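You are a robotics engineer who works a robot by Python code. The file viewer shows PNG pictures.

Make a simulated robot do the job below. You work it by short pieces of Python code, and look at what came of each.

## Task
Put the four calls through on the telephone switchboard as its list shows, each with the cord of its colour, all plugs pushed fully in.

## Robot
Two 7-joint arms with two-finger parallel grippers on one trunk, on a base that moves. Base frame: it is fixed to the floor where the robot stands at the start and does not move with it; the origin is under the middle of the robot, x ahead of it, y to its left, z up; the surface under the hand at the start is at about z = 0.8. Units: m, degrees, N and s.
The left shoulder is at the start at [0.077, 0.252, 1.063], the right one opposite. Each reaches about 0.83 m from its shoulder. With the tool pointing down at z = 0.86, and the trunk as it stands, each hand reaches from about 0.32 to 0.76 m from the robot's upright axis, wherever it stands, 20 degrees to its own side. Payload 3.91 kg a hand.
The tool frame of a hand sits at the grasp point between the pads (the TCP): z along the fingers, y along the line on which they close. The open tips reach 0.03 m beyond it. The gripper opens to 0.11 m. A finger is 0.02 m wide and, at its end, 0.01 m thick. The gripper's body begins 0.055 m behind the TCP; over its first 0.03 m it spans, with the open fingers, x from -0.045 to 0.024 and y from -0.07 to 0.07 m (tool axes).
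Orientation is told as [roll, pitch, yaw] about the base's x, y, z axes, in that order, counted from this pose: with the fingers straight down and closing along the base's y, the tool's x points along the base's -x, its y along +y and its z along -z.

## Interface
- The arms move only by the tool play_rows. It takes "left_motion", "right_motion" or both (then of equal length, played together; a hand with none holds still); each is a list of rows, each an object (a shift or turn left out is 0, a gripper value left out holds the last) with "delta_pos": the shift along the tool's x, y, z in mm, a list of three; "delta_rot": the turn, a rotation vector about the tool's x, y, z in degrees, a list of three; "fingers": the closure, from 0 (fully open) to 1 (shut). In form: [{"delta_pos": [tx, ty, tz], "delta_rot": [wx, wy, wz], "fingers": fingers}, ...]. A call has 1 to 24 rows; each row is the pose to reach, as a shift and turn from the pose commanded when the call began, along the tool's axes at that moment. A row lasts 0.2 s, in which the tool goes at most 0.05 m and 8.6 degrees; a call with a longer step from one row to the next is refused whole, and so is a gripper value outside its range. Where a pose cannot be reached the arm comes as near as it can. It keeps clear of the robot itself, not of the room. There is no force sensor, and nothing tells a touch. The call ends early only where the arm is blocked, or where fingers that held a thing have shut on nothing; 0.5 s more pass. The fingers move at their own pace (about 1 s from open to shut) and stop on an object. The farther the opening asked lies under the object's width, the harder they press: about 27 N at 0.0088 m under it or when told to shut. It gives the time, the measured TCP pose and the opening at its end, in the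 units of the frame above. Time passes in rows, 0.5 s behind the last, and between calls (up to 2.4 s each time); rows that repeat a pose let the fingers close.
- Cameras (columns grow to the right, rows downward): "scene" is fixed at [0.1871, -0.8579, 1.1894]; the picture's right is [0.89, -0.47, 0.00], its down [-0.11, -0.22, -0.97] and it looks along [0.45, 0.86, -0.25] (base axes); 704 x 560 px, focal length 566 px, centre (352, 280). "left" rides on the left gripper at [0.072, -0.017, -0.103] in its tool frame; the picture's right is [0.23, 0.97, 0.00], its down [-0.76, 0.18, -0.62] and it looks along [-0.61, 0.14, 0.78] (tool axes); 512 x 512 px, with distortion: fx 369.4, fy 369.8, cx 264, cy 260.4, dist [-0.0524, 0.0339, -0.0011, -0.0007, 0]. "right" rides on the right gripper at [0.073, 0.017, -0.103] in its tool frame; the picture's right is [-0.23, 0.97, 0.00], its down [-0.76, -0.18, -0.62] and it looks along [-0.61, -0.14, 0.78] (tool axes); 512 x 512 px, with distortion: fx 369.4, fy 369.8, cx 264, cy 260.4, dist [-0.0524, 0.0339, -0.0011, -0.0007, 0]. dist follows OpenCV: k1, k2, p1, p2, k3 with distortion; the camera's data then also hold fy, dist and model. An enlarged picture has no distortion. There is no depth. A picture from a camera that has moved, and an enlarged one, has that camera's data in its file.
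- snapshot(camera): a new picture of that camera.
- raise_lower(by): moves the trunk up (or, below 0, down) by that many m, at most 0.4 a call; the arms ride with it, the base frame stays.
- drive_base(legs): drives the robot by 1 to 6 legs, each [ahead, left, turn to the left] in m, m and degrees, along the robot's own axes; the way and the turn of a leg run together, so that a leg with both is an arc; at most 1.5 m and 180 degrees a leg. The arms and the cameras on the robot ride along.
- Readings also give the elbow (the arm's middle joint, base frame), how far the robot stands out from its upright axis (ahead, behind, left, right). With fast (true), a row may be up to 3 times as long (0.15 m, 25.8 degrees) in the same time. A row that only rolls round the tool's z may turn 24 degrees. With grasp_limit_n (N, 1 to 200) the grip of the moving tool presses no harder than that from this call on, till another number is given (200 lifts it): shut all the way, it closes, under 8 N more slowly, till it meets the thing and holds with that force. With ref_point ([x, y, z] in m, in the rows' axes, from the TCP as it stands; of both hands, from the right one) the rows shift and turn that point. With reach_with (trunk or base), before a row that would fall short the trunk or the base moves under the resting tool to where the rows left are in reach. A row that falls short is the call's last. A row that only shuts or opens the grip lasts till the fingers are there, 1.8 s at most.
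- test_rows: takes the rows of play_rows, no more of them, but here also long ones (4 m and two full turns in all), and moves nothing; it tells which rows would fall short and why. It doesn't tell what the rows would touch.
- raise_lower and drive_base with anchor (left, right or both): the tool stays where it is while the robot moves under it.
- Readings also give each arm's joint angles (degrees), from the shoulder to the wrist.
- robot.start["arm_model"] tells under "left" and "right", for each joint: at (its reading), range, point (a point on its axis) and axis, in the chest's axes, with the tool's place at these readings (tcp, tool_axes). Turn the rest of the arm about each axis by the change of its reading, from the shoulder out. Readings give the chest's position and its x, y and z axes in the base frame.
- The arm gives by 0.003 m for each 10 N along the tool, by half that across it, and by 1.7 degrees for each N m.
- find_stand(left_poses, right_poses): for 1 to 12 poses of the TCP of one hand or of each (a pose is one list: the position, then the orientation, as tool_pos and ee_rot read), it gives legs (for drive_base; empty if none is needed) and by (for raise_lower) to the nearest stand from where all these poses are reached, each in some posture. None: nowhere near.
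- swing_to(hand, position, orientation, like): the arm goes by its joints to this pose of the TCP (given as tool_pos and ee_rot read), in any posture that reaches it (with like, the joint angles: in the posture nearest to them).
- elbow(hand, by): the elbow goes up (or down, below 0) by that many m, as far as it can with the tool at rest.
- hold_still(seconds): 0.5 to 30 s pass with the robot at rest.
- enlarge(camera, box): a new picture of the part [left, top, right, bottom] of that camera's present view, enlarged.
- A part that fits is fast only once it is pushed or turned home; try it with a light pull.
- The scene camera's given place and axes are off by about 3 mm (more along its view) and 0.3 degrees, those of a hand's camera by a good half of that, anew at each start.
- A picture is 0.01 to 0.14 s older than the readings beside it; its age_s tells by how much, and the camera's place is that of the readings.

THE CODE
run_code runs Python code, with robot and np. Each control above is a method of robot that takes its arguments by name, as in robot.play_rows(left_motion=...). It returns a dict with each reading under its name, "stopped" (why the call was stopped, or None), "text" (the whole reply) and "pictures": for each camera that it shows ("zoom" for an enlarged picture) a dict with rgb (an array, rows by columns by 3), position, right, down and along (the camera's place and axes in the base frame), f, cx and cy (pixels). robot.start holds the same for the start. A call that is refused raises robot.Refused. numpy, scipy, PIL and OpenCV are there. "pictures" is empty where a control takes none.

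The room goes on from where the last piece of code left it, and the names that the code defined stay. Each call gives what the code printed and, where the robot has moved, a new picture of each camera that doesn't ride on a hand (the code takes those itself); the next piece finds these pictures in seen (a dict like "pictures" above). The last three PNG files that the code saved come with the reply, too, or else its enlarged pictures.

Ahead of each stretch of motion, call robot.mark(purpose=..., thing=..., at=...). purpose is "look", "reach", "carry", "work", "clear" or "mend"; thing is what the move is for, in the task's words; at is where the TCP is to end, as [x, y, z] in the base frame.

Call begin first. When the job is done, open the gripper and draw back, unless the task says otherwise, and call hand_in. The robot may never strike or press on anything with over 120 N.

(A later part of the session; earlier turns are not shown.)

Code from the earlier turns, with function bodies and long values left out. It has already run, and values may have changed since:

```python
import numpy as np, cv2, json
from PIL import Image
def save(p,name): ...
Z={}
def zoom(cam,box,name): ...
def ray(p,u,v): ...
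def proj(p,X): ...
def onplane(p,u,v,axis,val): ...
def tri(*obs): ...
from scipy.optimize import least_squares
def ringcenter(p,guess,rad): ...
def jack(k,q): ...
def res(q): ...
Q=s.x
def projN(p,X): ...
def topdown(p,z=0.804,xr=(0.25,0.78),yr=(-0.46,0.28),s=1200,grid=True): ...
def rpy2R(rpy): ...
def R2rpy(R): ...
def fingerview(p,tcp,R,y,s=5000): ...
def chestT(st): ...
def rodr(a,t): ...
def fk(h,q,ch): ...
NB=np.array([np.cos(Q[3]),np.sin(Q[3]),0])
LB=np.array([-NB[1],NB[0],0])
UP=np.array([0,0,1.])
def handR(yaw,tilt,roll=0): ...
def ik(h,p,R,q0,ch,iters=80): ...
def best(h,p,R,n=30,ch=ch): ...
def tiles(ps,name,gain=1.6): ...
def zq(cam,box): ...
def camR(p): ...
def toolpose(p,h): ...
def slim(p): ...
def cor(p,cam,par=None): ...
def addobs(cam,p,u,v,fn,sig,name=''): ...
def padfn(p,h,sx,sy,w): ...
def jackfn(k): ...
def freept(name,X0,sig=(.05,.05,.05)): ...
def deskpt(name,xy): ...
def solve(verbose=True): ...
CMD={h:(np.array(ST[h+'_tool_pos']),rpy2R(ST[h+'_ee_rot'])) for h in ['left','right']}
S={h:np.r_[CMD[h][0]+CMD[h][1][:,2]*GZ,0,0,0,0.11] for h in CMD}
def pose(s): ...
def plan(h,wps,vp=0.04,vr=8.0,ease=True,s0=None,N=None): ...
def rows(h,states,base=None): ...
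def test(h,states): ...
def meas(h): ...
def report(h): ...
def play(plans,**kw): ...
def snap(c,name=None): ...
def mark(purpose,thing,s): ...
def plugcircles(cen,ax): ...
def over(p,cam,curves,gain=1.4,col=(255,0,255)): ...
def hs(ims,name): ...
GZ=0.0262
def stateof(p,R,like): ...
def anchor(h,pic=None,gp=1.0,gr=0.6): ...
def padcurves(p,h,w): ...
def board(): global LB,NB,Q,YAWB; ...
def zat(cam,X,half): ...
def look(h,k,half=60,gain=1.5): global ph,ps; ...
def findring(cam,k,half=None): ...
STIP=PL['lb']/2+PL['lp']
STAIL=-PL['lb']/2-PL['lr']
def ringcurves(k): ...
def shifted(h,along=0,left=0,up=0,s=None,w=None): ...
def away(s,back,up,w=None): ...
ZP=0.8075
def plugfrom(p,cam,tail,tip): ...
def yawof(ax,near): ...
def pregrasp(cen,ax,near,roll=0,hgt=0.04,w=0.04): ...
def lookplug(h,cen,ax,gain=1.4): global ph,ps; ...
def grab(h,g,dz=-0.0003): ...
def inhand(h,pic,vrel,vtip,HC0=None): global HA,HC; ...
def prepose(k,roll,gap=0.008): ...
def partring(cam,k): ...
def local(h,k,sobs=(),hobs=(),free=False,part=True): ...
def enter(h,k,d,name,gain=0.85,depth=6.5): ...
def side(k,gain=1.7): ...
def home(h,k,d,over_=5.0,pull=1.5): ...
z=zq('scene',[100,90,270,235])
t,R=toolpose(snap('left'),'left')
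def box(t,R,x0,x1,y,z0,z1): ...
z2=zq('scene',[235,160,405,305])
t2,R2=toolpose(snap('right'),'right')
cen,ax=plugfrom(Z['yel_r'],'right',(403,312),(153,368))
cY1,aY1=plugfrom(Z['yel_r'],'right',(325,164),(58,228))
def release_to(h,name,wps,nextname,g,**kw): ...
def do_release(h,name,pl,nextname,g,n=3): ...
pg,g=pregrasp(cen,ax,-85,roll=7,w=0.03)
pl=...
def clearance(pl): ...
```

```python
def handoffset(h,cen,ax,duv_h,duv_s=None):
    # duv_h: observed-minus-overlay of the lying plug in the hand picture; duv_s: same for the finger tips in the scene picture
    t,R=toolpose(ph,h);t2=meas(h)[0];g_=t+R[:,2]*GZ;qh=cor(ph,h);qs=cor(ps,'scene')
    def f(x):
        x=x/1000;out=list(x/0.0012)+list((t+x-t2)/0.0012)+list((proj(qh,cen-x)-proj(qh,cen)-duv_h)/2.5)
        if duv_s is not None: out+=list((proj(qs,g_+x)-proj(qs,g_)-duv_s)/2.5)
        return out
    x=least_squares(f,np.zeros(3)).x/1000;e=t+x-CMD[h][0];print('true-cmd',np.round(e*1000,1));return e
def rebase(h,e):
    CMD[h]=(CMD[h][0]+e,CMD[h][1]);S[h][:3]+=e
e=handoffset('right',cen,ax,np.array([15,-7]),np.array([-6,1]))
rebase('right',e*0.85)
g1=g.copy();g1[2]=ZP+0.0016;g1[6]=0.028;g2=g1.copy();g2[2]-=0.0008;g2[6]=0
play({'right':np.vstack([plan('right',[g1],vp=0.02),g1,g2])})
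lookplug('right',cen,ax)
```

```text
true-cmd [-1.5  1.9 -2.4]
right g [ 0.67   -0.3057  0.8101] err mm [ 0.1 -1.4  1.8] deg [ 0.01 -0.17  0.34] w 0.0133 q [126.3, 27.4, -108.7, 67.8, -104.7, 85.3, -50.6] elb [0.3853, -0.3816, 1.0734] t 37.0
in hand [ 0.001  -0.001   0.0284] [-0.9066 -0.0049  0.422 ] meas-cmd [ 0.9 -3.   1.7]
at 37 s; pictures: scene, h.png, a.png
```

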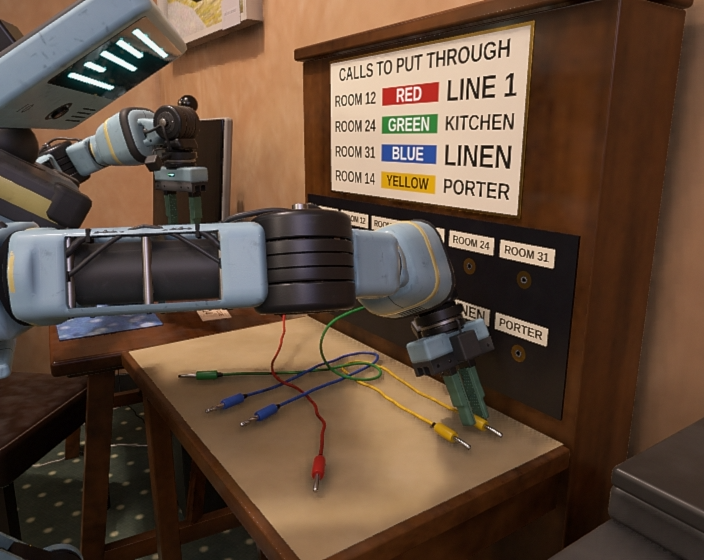

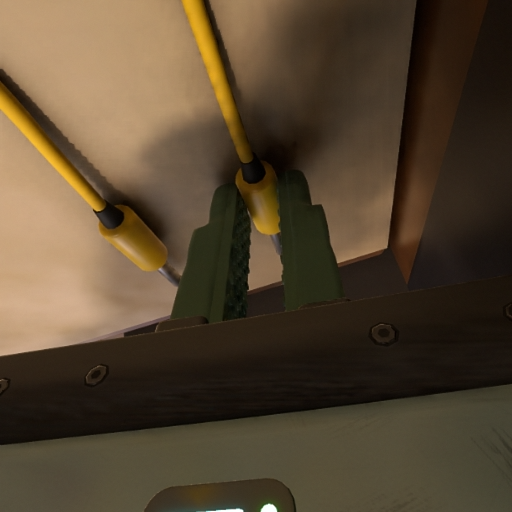

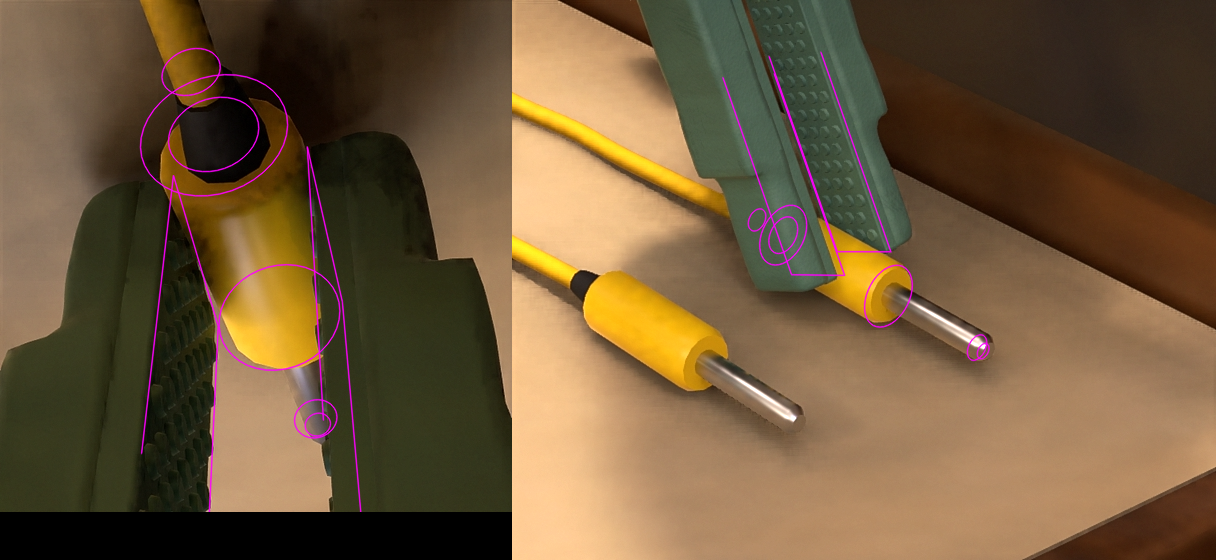

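```python
inhand('right',ph,183,443,HC0=[0.0,0,0.0288])
rebase('right',0.6*np.array([0.0003,-0.002,0.0015]))
pre=prepose('R14',8,0.009);s=S['right']
pl=plan('right',[s+[-0.02,0.006,0.05,1,0,0,0],[0.575,-0.19,0.95,-48,23,7,0],pre+np.r_[-NB*0.045-LB*0.02,-8,0,0,0],pre],vr=8.3,vp=0.04)
print(pl,clearance(pl));r=test('right',np.vstack([pl,shifted('right',45,s=pre)]))
if 'every row' in r['text']:
    mark('carry','yellow cord plug to ROOM 14',shifted('right',38,s=pre));play({'right':pl})
    d,axx,rings=local('right','R14');look('right','R14')
```

```text
up mm, pitch [ 0.7483 -0.2152] HC [-0.0003  0.      0.0281] HA [-0.9047  0.      0.426 ]
[[  0.6631  -0.3045   0.8285 -85.2553  25.       7.       0.    ]
 [  0.6483  -0.2987   0.8621 -84.2516  24.9966   7.       0.    ]
 [  0.628   -0.2828   0.8884 -79.5289  24.6745   7.       0.    ]
 [  0.6082  -0.2605   0.9083 -72.0824  24.1345   7.       0.    ]
 [  0.5926  -0.2381   0.9232 -64.412   23.6318   7.       0.    ]
 [  0.5811  -0.2157   0.9361 -56.7243  23.2259   7.       0.    ]
 [  0.5751  -0.193    0.9484 -49.0071  23.0043   7.       0.    ]
 [  0.5754  -0.1699   0.9612 -41.2486  23.1091   7.0545   0.    ]
 [  0.5767  -0.147    0.9737 -33.4694  23.4337   7.2169   0.    ]
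 [  0.5791  -0.1241   0.9852 -25.681   23.8768   7.4384   0.    ]
 [  0.5827  -0.1012   0.9953 -17.889   24.3518   7.6759   0.    ]
 [  0.5879  -0.078    1.0028 -10.0991  24.7659   7.883    0.    ]
 [  0.595   -0.0544   1.0066  -2.3248  24.9933   7.9966   0.    ]
 [  0.6202  -0.0335   1.0067   4.3315  25.       8.       0.    ]
 [  0.6388  -0.0247   1.0067   7.0575  25.       8.       0.    ]] [0.016 0.031 0.053 0.072 0.088 0.1   0.107 0.109 0.111 0.112 0.113 0.108
 0.098 0.071 0.052]
16 every row is in reach
right g [ 0.6387 -0.0255  1.0078] err mm [-0.1 -1.   1.1] deg [0.26 0.06 0.07] w 0.0133 q [138.8, 17.5, -90.1, 79.9, -91.9, 77.1, -121.0] elb [0.3889, -0.3234, 1.1552] t 40.5
 ring R12 [12.7 13.3] [0.991 0.989]
 ring R21 [ 9.3 16. ] [0.993 0.988]
 ring BAR [ 6.7 13.3] [0.99  0.988]
 ring L2 [ 9.2 11.8] [0.99  0.988]
 partring R14 [11.6 14.2] inliers 237 of 438
x [-0.3 -0.6 -1.2  0.2  0.4 -0.   0.   0.   0.   0.   0. ] res [0.1 0.1 0.3 0.2 0.2]
FIT tip-jack along,left,up mm [-7.97 -0.72  0.86] axis yaw,pitch err [ 0.12 -0.27] cmd [-9.  0.  0.]
tip-jack along,left,up mm [-7.49 -0.12  2.4 ] axis yaw,pitch err [ 0.13 -0.17] meas-cmd [ 1.5 -0.1  2.3]
at 40 s; pictures: scene, h.png, a.png, b.png
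```

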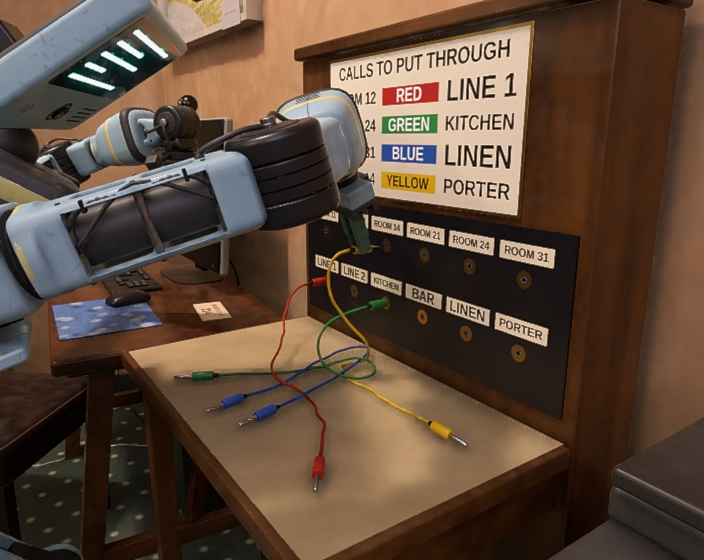

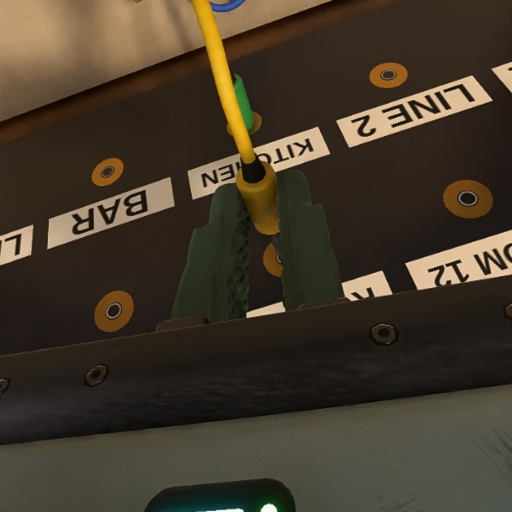

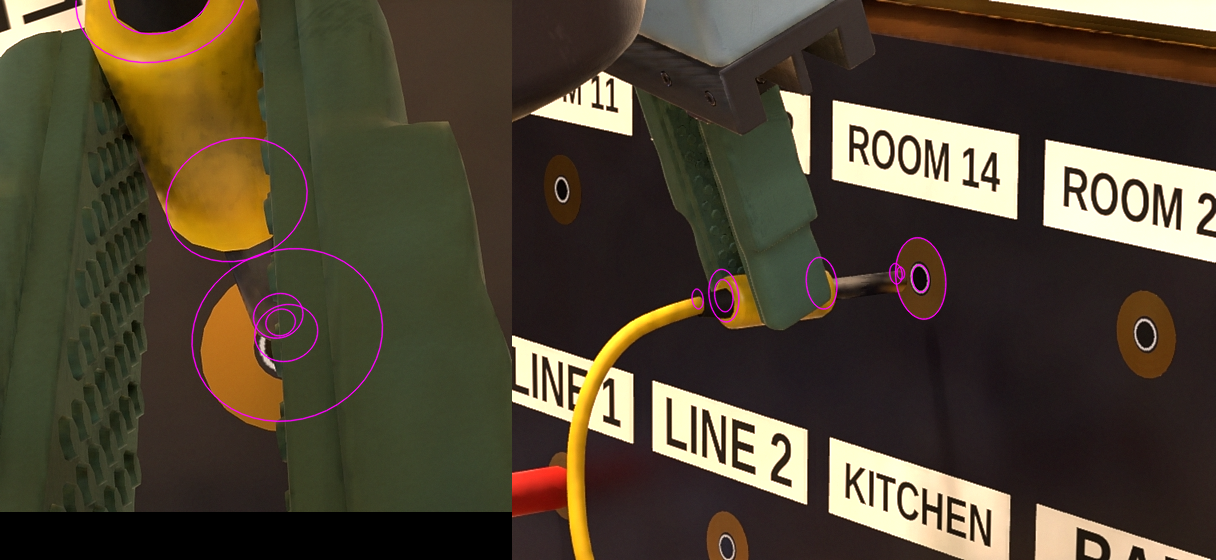

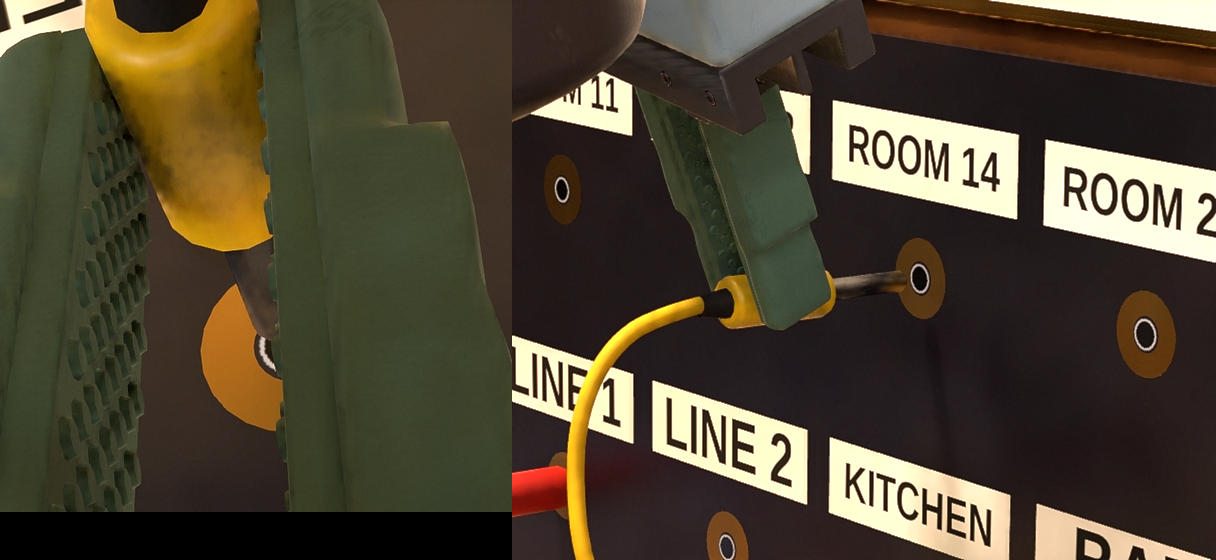

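```python
d,axx,rings=local('right','R14',[(ps,(903-512,280),STIP),(ps,(701-512,305),STAIL)])
d=enter('right','R14',d,'push yellow plug into ROOM 14',gain=0.7);look('right','R14')
if d[0]>3.8 and np.hypot(d[1],d[2])<1.3:
    home('right','R14',d)
```

```text
ring R12 [12.7 13.3] [0.991 0.989]
 ring R21 [ 9.3 16. ] [0.993 0.988]
 ring BAR [ 6.7 13.3] [0.99  0.988]
 ring L2 [ 9.2 11.8] [0.99  0.988]
 partring R14 [11.6 14.2] inliers 237 of 437
x [ 0.  -0.7 -1.3  0.3  0.7  0.2 -0.8 -0.5  0.8  0.2 -0. ] res [0.7 0.5 0.3 0.2 0.2 0.5 1. ]
FIT tip-jack along,left,up mm [-7.21 -0.87  0.43] axis yaw,pitch err [ 0.19 -0.41] cmd [-9.  0.  0.]
right g [ 0.6533 -0.0227  1.0079] err mm [ 0.9 -0.2  1.5] deg [-0.09 -0.27 -0.19] w 0.0133 q [139.2, 15.5, -91.5, 75.8, -91.2, 76.1, -123.3] elb [0.3889, -0.3141, 1.1597] t 41.9
 ring R12 [11.1  2.2] [0.992 0.988]
 ring R21 [10.6  2.8] [0.992 0.984]
 ring BAR [6.8 1.2] [0.991 0.987]
 ring L2 [10.2 -0.5] [0.992 0.988]
 partring R14 [11.3  2.5] inliers 280 of 816
x [-0.1 -0.7 -0.4  0.  -0.2 -0.1  0.   0.   0.   0.   0. ] res [0.2 0.2 0.2 0.2 0.2]
FIT tip-jack along,left,up mm [5.9  0.13 0.63] axis yaw,pitch err [-0.03  0.01] cmd [ 4.7  0.6 -0.3]
tip-jack along,left,up mm [6.04 0.99 1.11] axis yaw,pitch err [-0.01 -0.04] meas-cmd [1.2 0.6 1.2]
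right g [ 0.6755 -0.0196  1.0089] err mm [-4.7 -0.5  2.7] deg [-0.32  0.62  0.03] w 0.0133 q [138.2, 11.7, -91.1, 66.6, -90.1, 76.5, -128.9] elb [0.3956, -0.2907, 1.1517] t 42.9
right g [ 0.6763 -0.0195  1.0077] err mm [2.1 0.4 1.3] deg [-0.09 -0.27 -0.29] w 0.0133 q [138.2, 12.4, -91.2, 68.1, -90.9, 75.8, -127.8] elb [0.3978, -0.2955, 1.1505] t 43.5
at 44 s; pictures: scene, a.png, b.png, side.png
```

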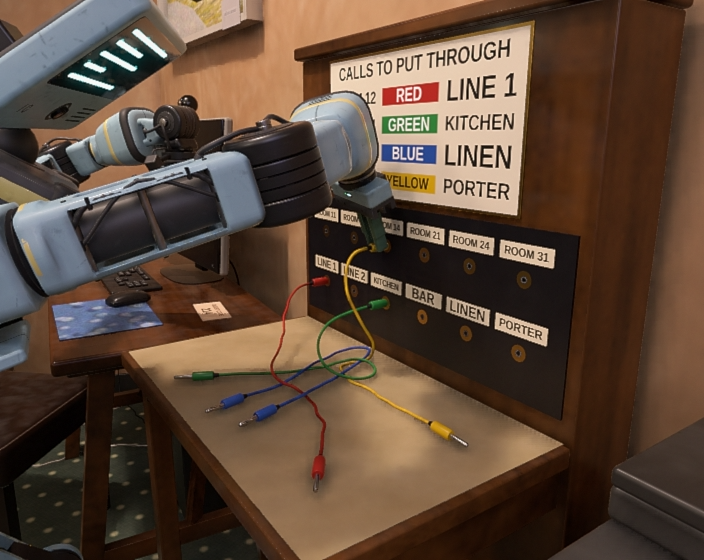

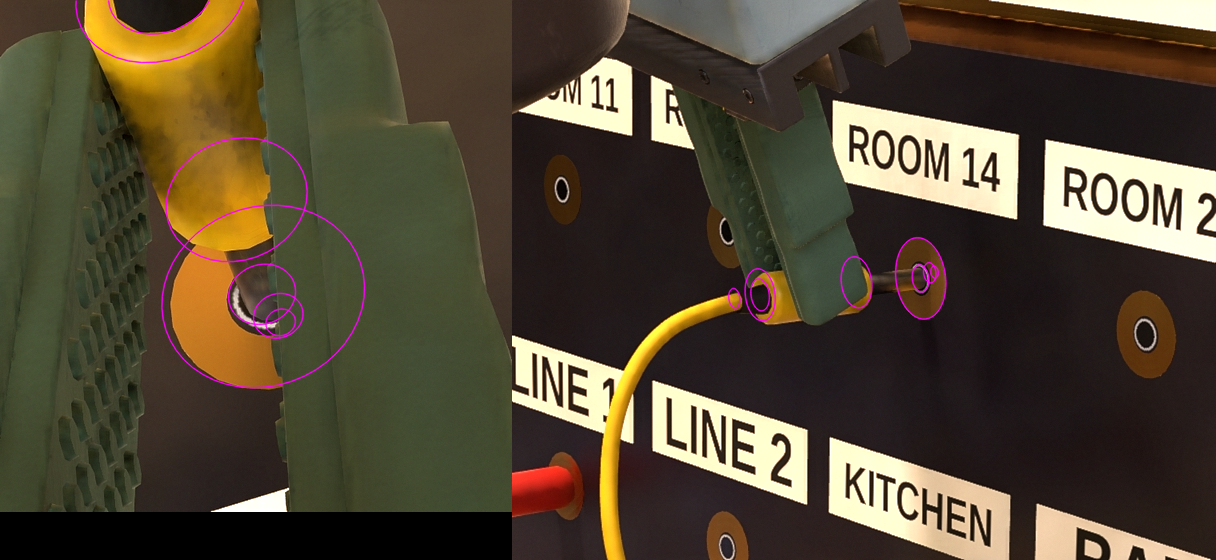

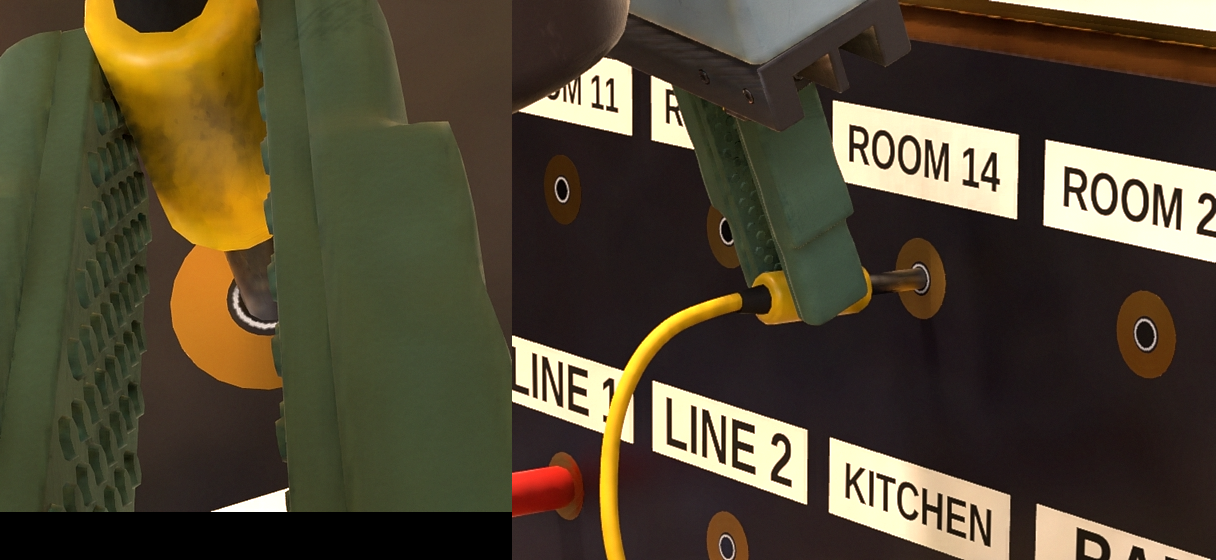

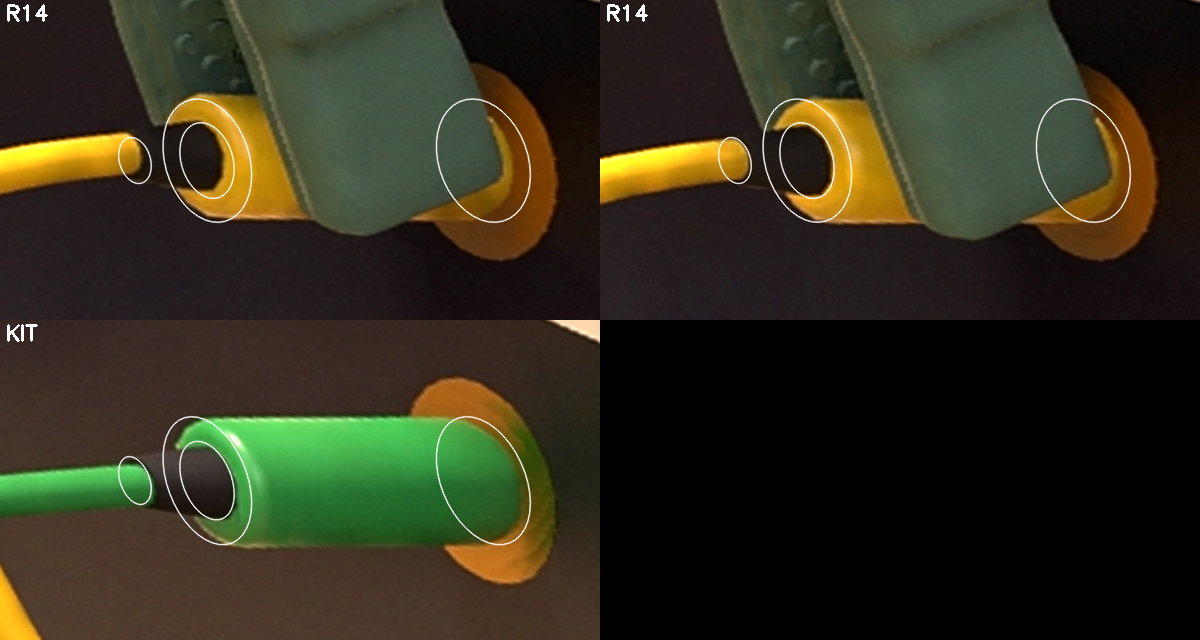

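```python
d,axx,rings=local('right','R14',part=False)
look('right','R14')
z=zq('scene',[395,390,513,484]);hs([over(z,'scene',plugcircles(cY1,aY1))],'b.png')
Image.fromarray(np.vstack([np.hstack([side('L1'),side('KIT')]),np.hstack([side('R14'),side('R21')])])).save('side.png')
```

```text
ring R21 [27.3  2.2] [0.984 0.976]
 ring BAR [22.9  8. ] [0.985 0.979]
 ring L2 [14.  14.7] [0.987 0.982]
x [-1.  -1.1 -0.1 -0.4  0.4 -0.1  0.   0.   0.   0.   0. ] res [0.3 0.1 0.2]
FIT tip-jack along,left,up mm [28.92  0.06  0.3 ] axis yaw,pitch err [-0.13 -0.16] cmd [26.6  0.6 -0.3]
tip-jack along,left,up mm [30.37  1.28  0.57] axis yaw,pitch err [-0.12 -0.05] meas-cmd [3.5 1.3 0.7]
at 44 s; pictures: a.png, b.png, side.png
```

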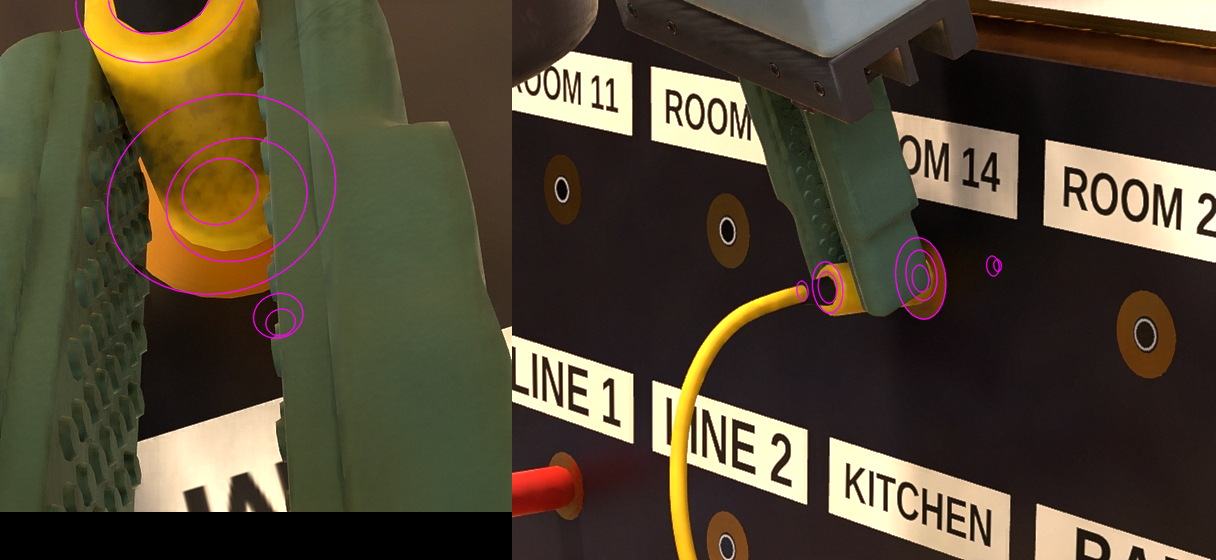

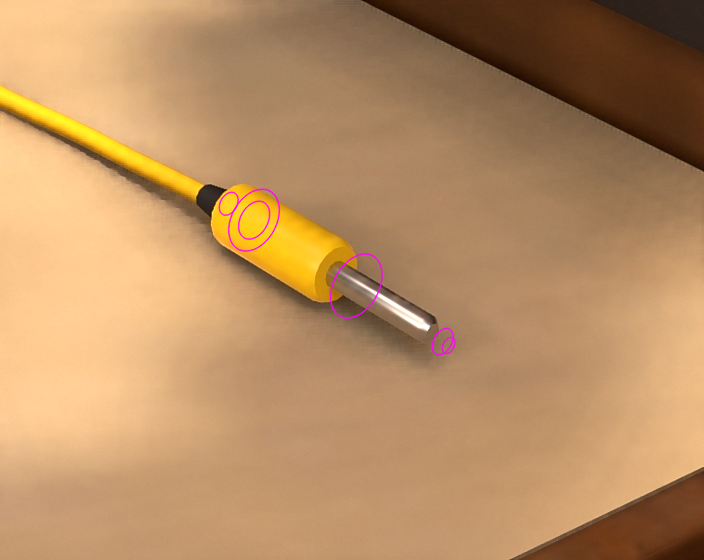

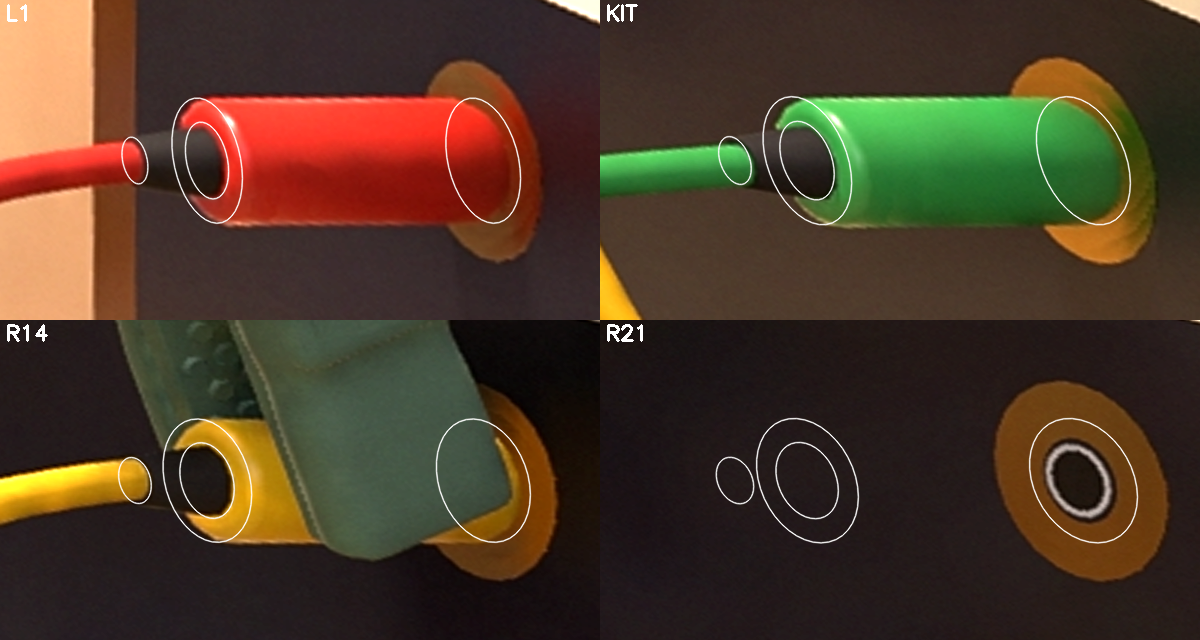

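```python
cen,ax=plugfrom(z,'scene',(208,199),(432,329))
pg,g=pregrasp(cen,ax,-85,w=0.036)
pl,ok=release_to('right','',[[0.595,-0.14,1.03,-30,23,4,0.034],pg+np.r_[-0.012,0.03,0.06,12,0,0,0],pg],'',g,vp=0.046,vr=8.3)
print(clearance(pl))
if ok:
    do_release('right','yellow cord plug in ROOM 14',pl,'yellow cord second plug',g)
    lookplug('right',cen,ax)
```

```text
len 0.07 cen [ 0.6132 -0.3072  0.8075] yaw -82.1
[[  0.6755  -0.0195   1.0064   7.0575  25.       8.       0.032 ]
 [  0.6665  -0.0224   1.0296   7.0575  25.       8.       0.032 ]
 [  0.6385  -0.0441   1.0451   3.7813  24.7462   7.6404   0.0322]
 [  0.6203  -0.0691   1.0424  -4.4538  24.1584   6.7405   0.0326]
 [  0.608   -0.0916   1.0392 -12.6778  23.6434   5.8473   0.0331]
 [  0.5994  -0.1138   1.0355 -20.8907  23.2297   4.9631   0.0335]
 [  0.5951  -0.1372   1.0307 -29.0917  23.0034   4.0945   0.034 ]
 [  0.5951  -0.163    1.02   -37.2556  23.1718   3.1509   0.0344]
 [  0.5957  -0.1896   0.9998 -45.3817  23.6539   2.0838   0.035 ]
 [  0.5966  -0.2162   0.9726 -53.513   24.2526   1.0746   0.0355]
 [  0.5979  -0.242    0.9411 -61.6858  24.7712   0.3116   0.0358]
 [  0.5997  -0.2658   0.9081 -69.9055  24.9999   0.0001   0.036 ]
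 [  0.6065  -0.2865   0.8699 -77.9433  25.       0.       0.036 ]
 [  0.6117  -0.2963   0.8475 -82.0599  25.       0.       0.036 ]]
14 every row is in reach
[0.015 0.024 0.054 0.073 0.086 0.092 0.091 0.087 0.083 0.079 0.075 0.072
 0.065 0.06 ]
right g [ 0.6368 -0.045   1.0469] err mm [-1.7 -0.9  1.8] deg [ 0.09 -0.19 -0.23] w 0.0315 q [142.8, 18.5, -89.6, 78.8, -89.3, 80.9, -120.2] elb [0.3802, -0.3298, 1.1746] t 44.6
right g [ 0.6116 -0.2968  0.8525] err mm [-0.2 -0.4  5. ] deg [-0.28 -0.13 -0.1 ] w 0.0343 q [132.7, 31.8, -109.9, 81.2, -98.2, 93.6, -49.7] elb [0.3706, -0.4034, 1.1092] t 47.3
in hand [ 0.0096 -0.0018  0.0695] [-0.9044  0.0011  0.4266] meas-cmd [ 1.8 -0.9  3.2]
at 47 s; pictures: scene, h.png, a.png
```

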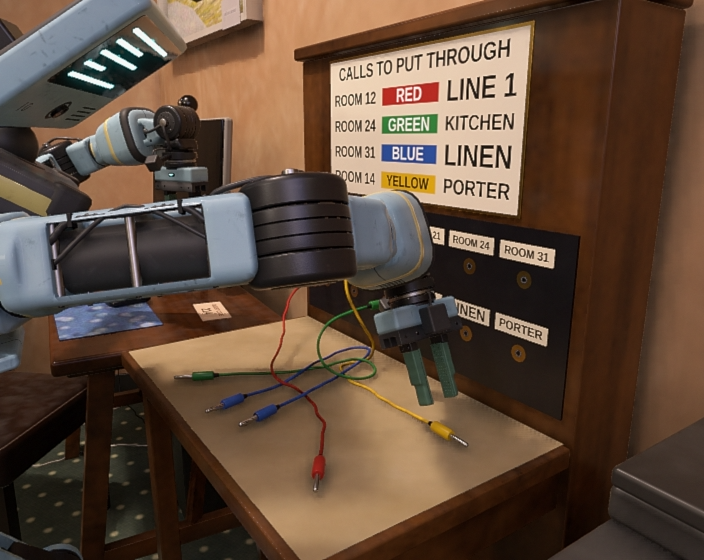

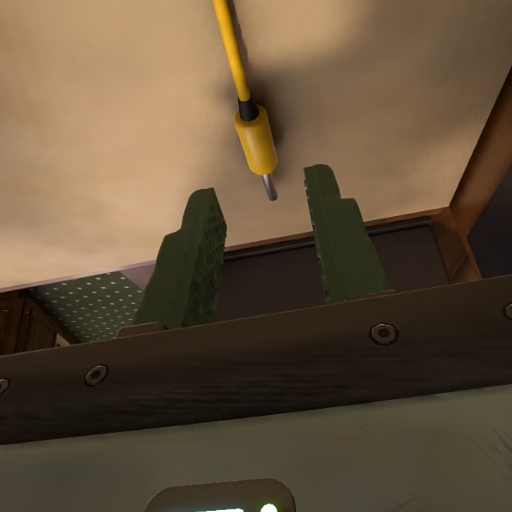

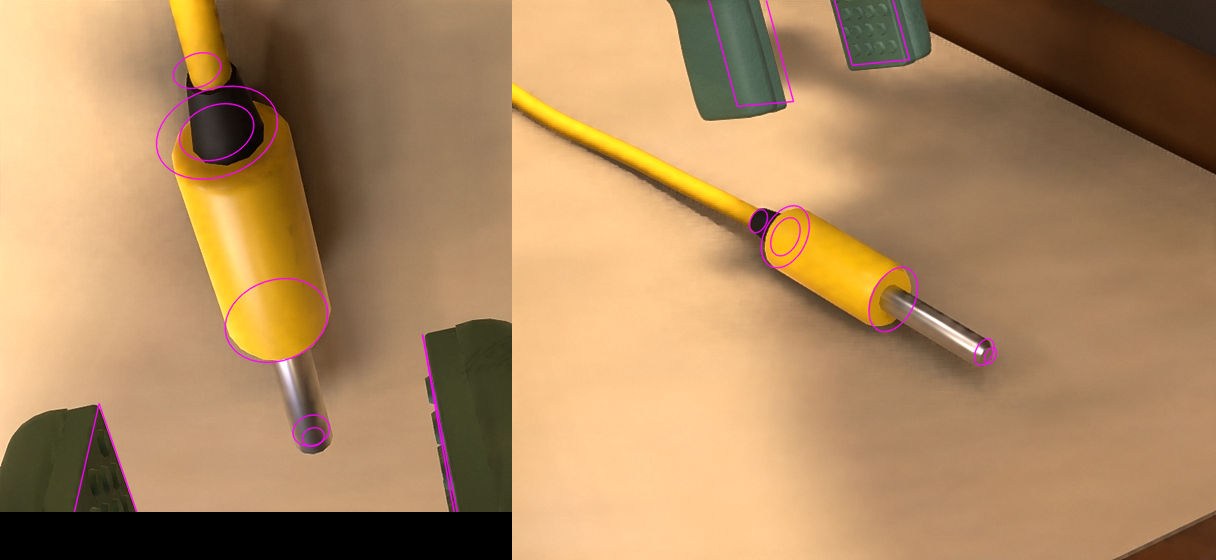

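```python
e=handoffset('right',cen,ax,np.array([5,4]),np.array([-5,4]));rebase('right',e*0.5)
ax=np.array([np.cos(np.radians(-83)),np.sin(np.radians(-83)),0])
pg,g=pregrasp(cen,ax,-85,w=0.035)
play({'right':plan('right',[g],vp=0.02)});lookplug('right',cen,ax)
```

```text
true-cmd [ 1.1 -0.5  2.8]
right g [ 0.6127 -0.3049  0.808 ] err mm [-0.2 -0.6  0.5] deg [-0.19 -0.11 -0.16] w 0.0343 q [128.5, 31.9, -111.1, 80.0, -100.8, 90.1, -48.2] elb [0.3727, -0.4033, 1.0838] t 48.4
in hand [-0.0008 -0.0011  0.0263] [-0.9036  0.0016  0.4285] meas-cmd [ 1.3 -1.9 -0.3]
at 48 s; pictures: scene, h.png, a.png
```

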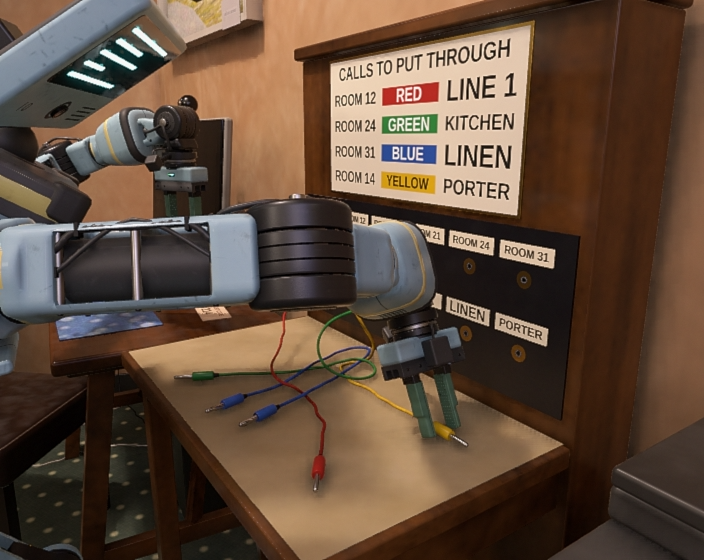

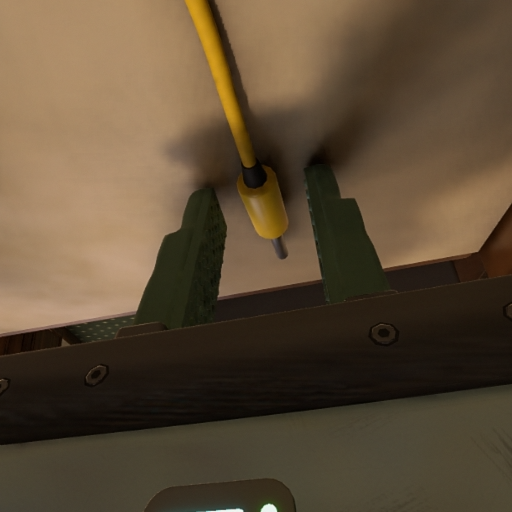

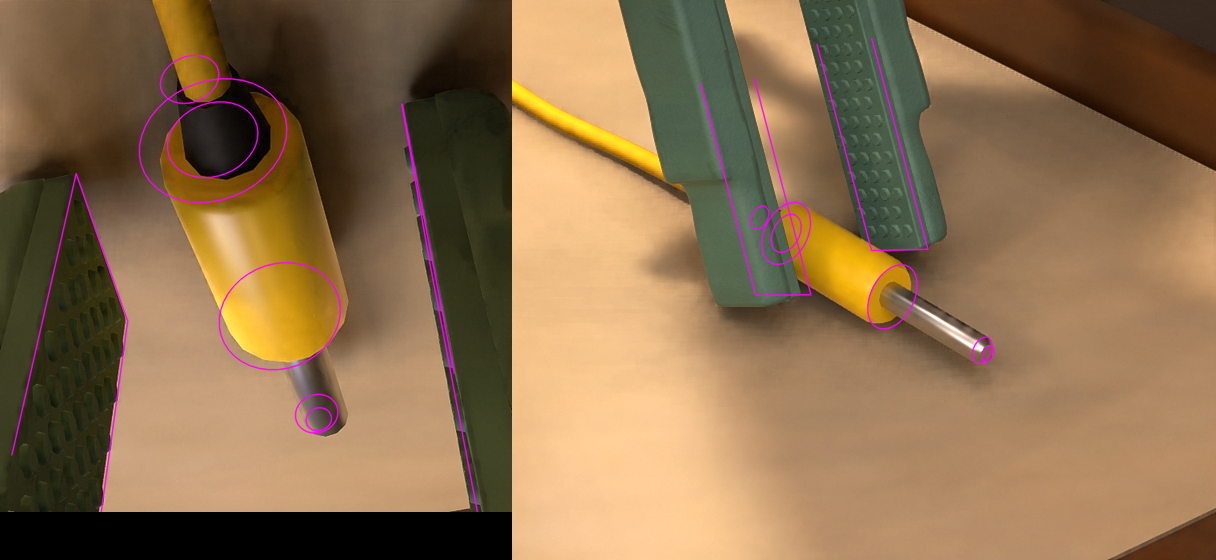

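```python
def close(h,back=0,dz=0,lat=0):
    s=S[h].copy();s[:3]+=(-ax*back+UP*dz+np.cross(UP,ax)*lat)/1000;s[6]=0
    play({h:np.array([s,s])})
close('right',1,-0.6);lookplug('right',cen,ax)
pre=prepose('POR',-12,0.009);s=S['right']
pl=plan('right',[s+[0.003,0.0,0.045,14,0,0,0],pre+np.r_[-NB*0.03+LB*0.003,-14,0,1,0],pre],vr=8.3,vp=0.04)
print(pl,clearance(pl));r=test('right',np.vstack([pl,shifted('right',45,s=pre)]))
```

```text
right g [ 0.6137 -0.3033  0.8065] err mm [ 0.9  0.  -0.4] deg [-0.29 -0.13 -0.26] w 0.0139 q [128.4, 31.7, -111.1, 79.7, -100.8, 90.1, -48.2] elb [0.3748, -0.4029, 1.0862] t 48.9
in hand [-0.0015 -0.001   0.0271] [-0.9028  0.0025  0.4301] meas-cmd [ 1.2 -1.9  0.6]
[[  0.6135  -0.3032   0.824  -78.4817  25.       0.       0.    ]
 [  0.6154  -0.3032   0.8497 -70.2667  25.       0.       0.    ]
 [  0.6176  -0.3039   0.8617 -62.0609  25.      -0.3128   0.    ]
 [  0.62    -0.306    0.872  -53.9153  25.      -1.3621   0.    ]
 [  0.6226  -0.3092   0.8809 -45.852   25.      -2.9295   0.    ]
 [  0.6257  -0.3128   0.8883 -37.8517  25.      -4.7942   0.    ]
 [  0.6295  -0.3164   0.8942 -29.8727  25.      -6.7494   0.    ]
 [  0.634   -0.3195   0.8985 -21.8676  25.      -8.5938   0.    ]
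 [  0.6397  -0.3216   0.901  -13.7968  25.     -10.1211   0.    ]
 [  0.6468  -0.3223   0.9017  -5.6445  25.     -11.1185   0.    ]
 [  0.664   -0.322    0.9017   2.5468  25.     -11.7389   0.    ]
 [  0.6755  -0.3216   0.9017   7.0575  25.     -12.       0.    ]] [0.06  0.061 0.062 0.064 0.066 0.069 0.072 0.075 0.075 0.073 0.061 0.052]
13 every row is in reach
at 49 s; pictures: scene, h.png, a.png
```

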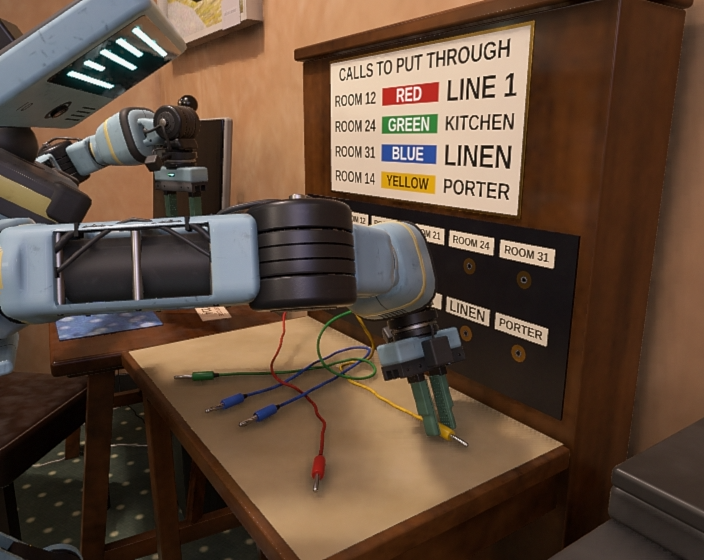

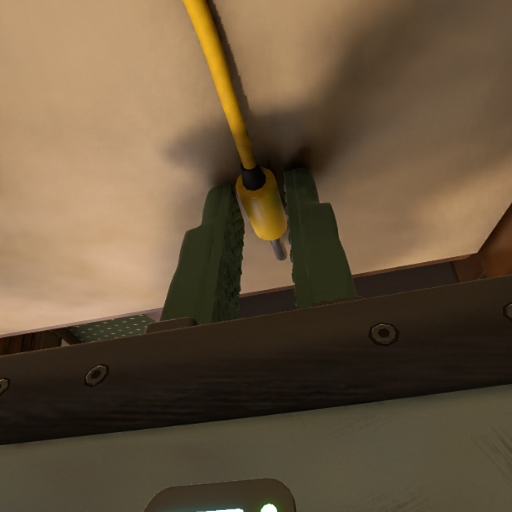

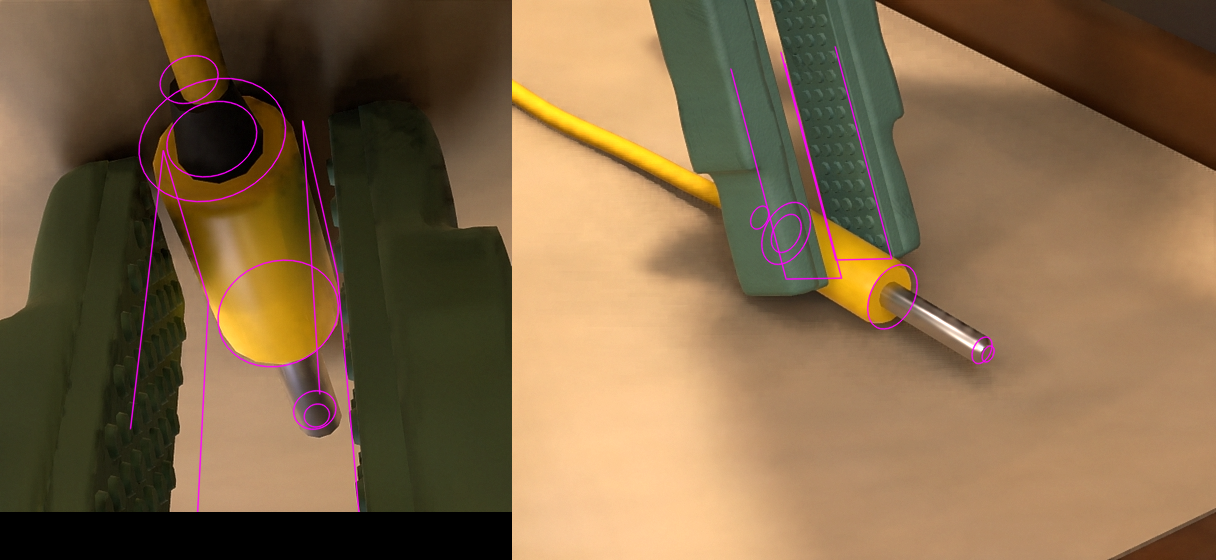

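```python
lookplug('right',cen,ax);print(ph['age_s'])
```

```text
in hand [-0.0015 -0.001   0.0271] [-0.9028  0.0025  0.4301] meas-cmd [ 1.2 -1.9  0.6]
0.13
at 49 s; pictures: h.png, a.png
```

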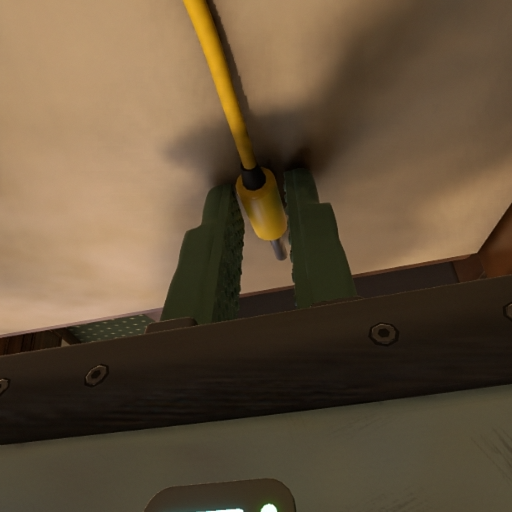

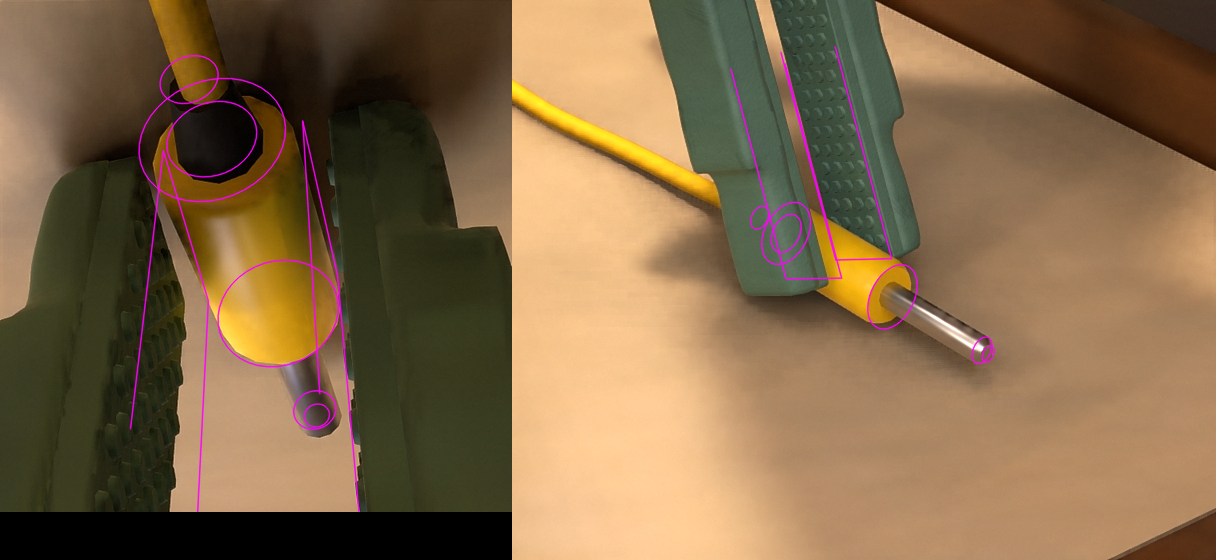

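```python
inhand('right',ph,183,437,HC0=[-0.002,0,0.0273])
pre=prepose('POR',-12,0.009);s=S['right']
pl=plan('right',[s+[0.003,0.0,0.045,14,0,0,0],pre+np.r_[-NB*0.03+LB*0.003,-14,0,1,0],pre],vr=8.3,vp=0.04)
mark('carry','yellow cord plug to PORTER',shifted('right',38,s=pre));play({'right':pl})
d,axx,rings=local('right','POR');look('right','POR')
```

```text
up mm, pitch [0.8706 0.0145] HC [-0.0024  0.      0.0265] HA [-0.9064  0.      0.4224]
right g [ 0.6743 -0.3215  0.8991] err mm [-0.2  0.7 -0.1] deg [ 0.04 -0.18  0.  ] w 0.0139 q [138.9, 44.8, -110.3, 87.7, -102.6, 68.3, -143.2] elb [0.3219, -0.4671, 1.1257] t 51.8
 partring POR [-8.6 20.5] inliers 257 of 468
x [-0.6  0.5 -1.4  0.   0.4  0.1  0.   0.   0.   0.   0. ] res [0.3]
FIT tip-jack along,left,up mm [-7.95  0.11 -0.07] axis yaw,pitch err [0.03 0.08] cmd [-9.  0.  0.]
tip-jack along,left,up mm [-7.29 -0.63  1.68] axis yaw,pitch err [-0.01  0.18] meas-cmd [ 1.7 -0.4  1.5]
at 52 s; pictures: scene, h.png, a.png, b.png
```

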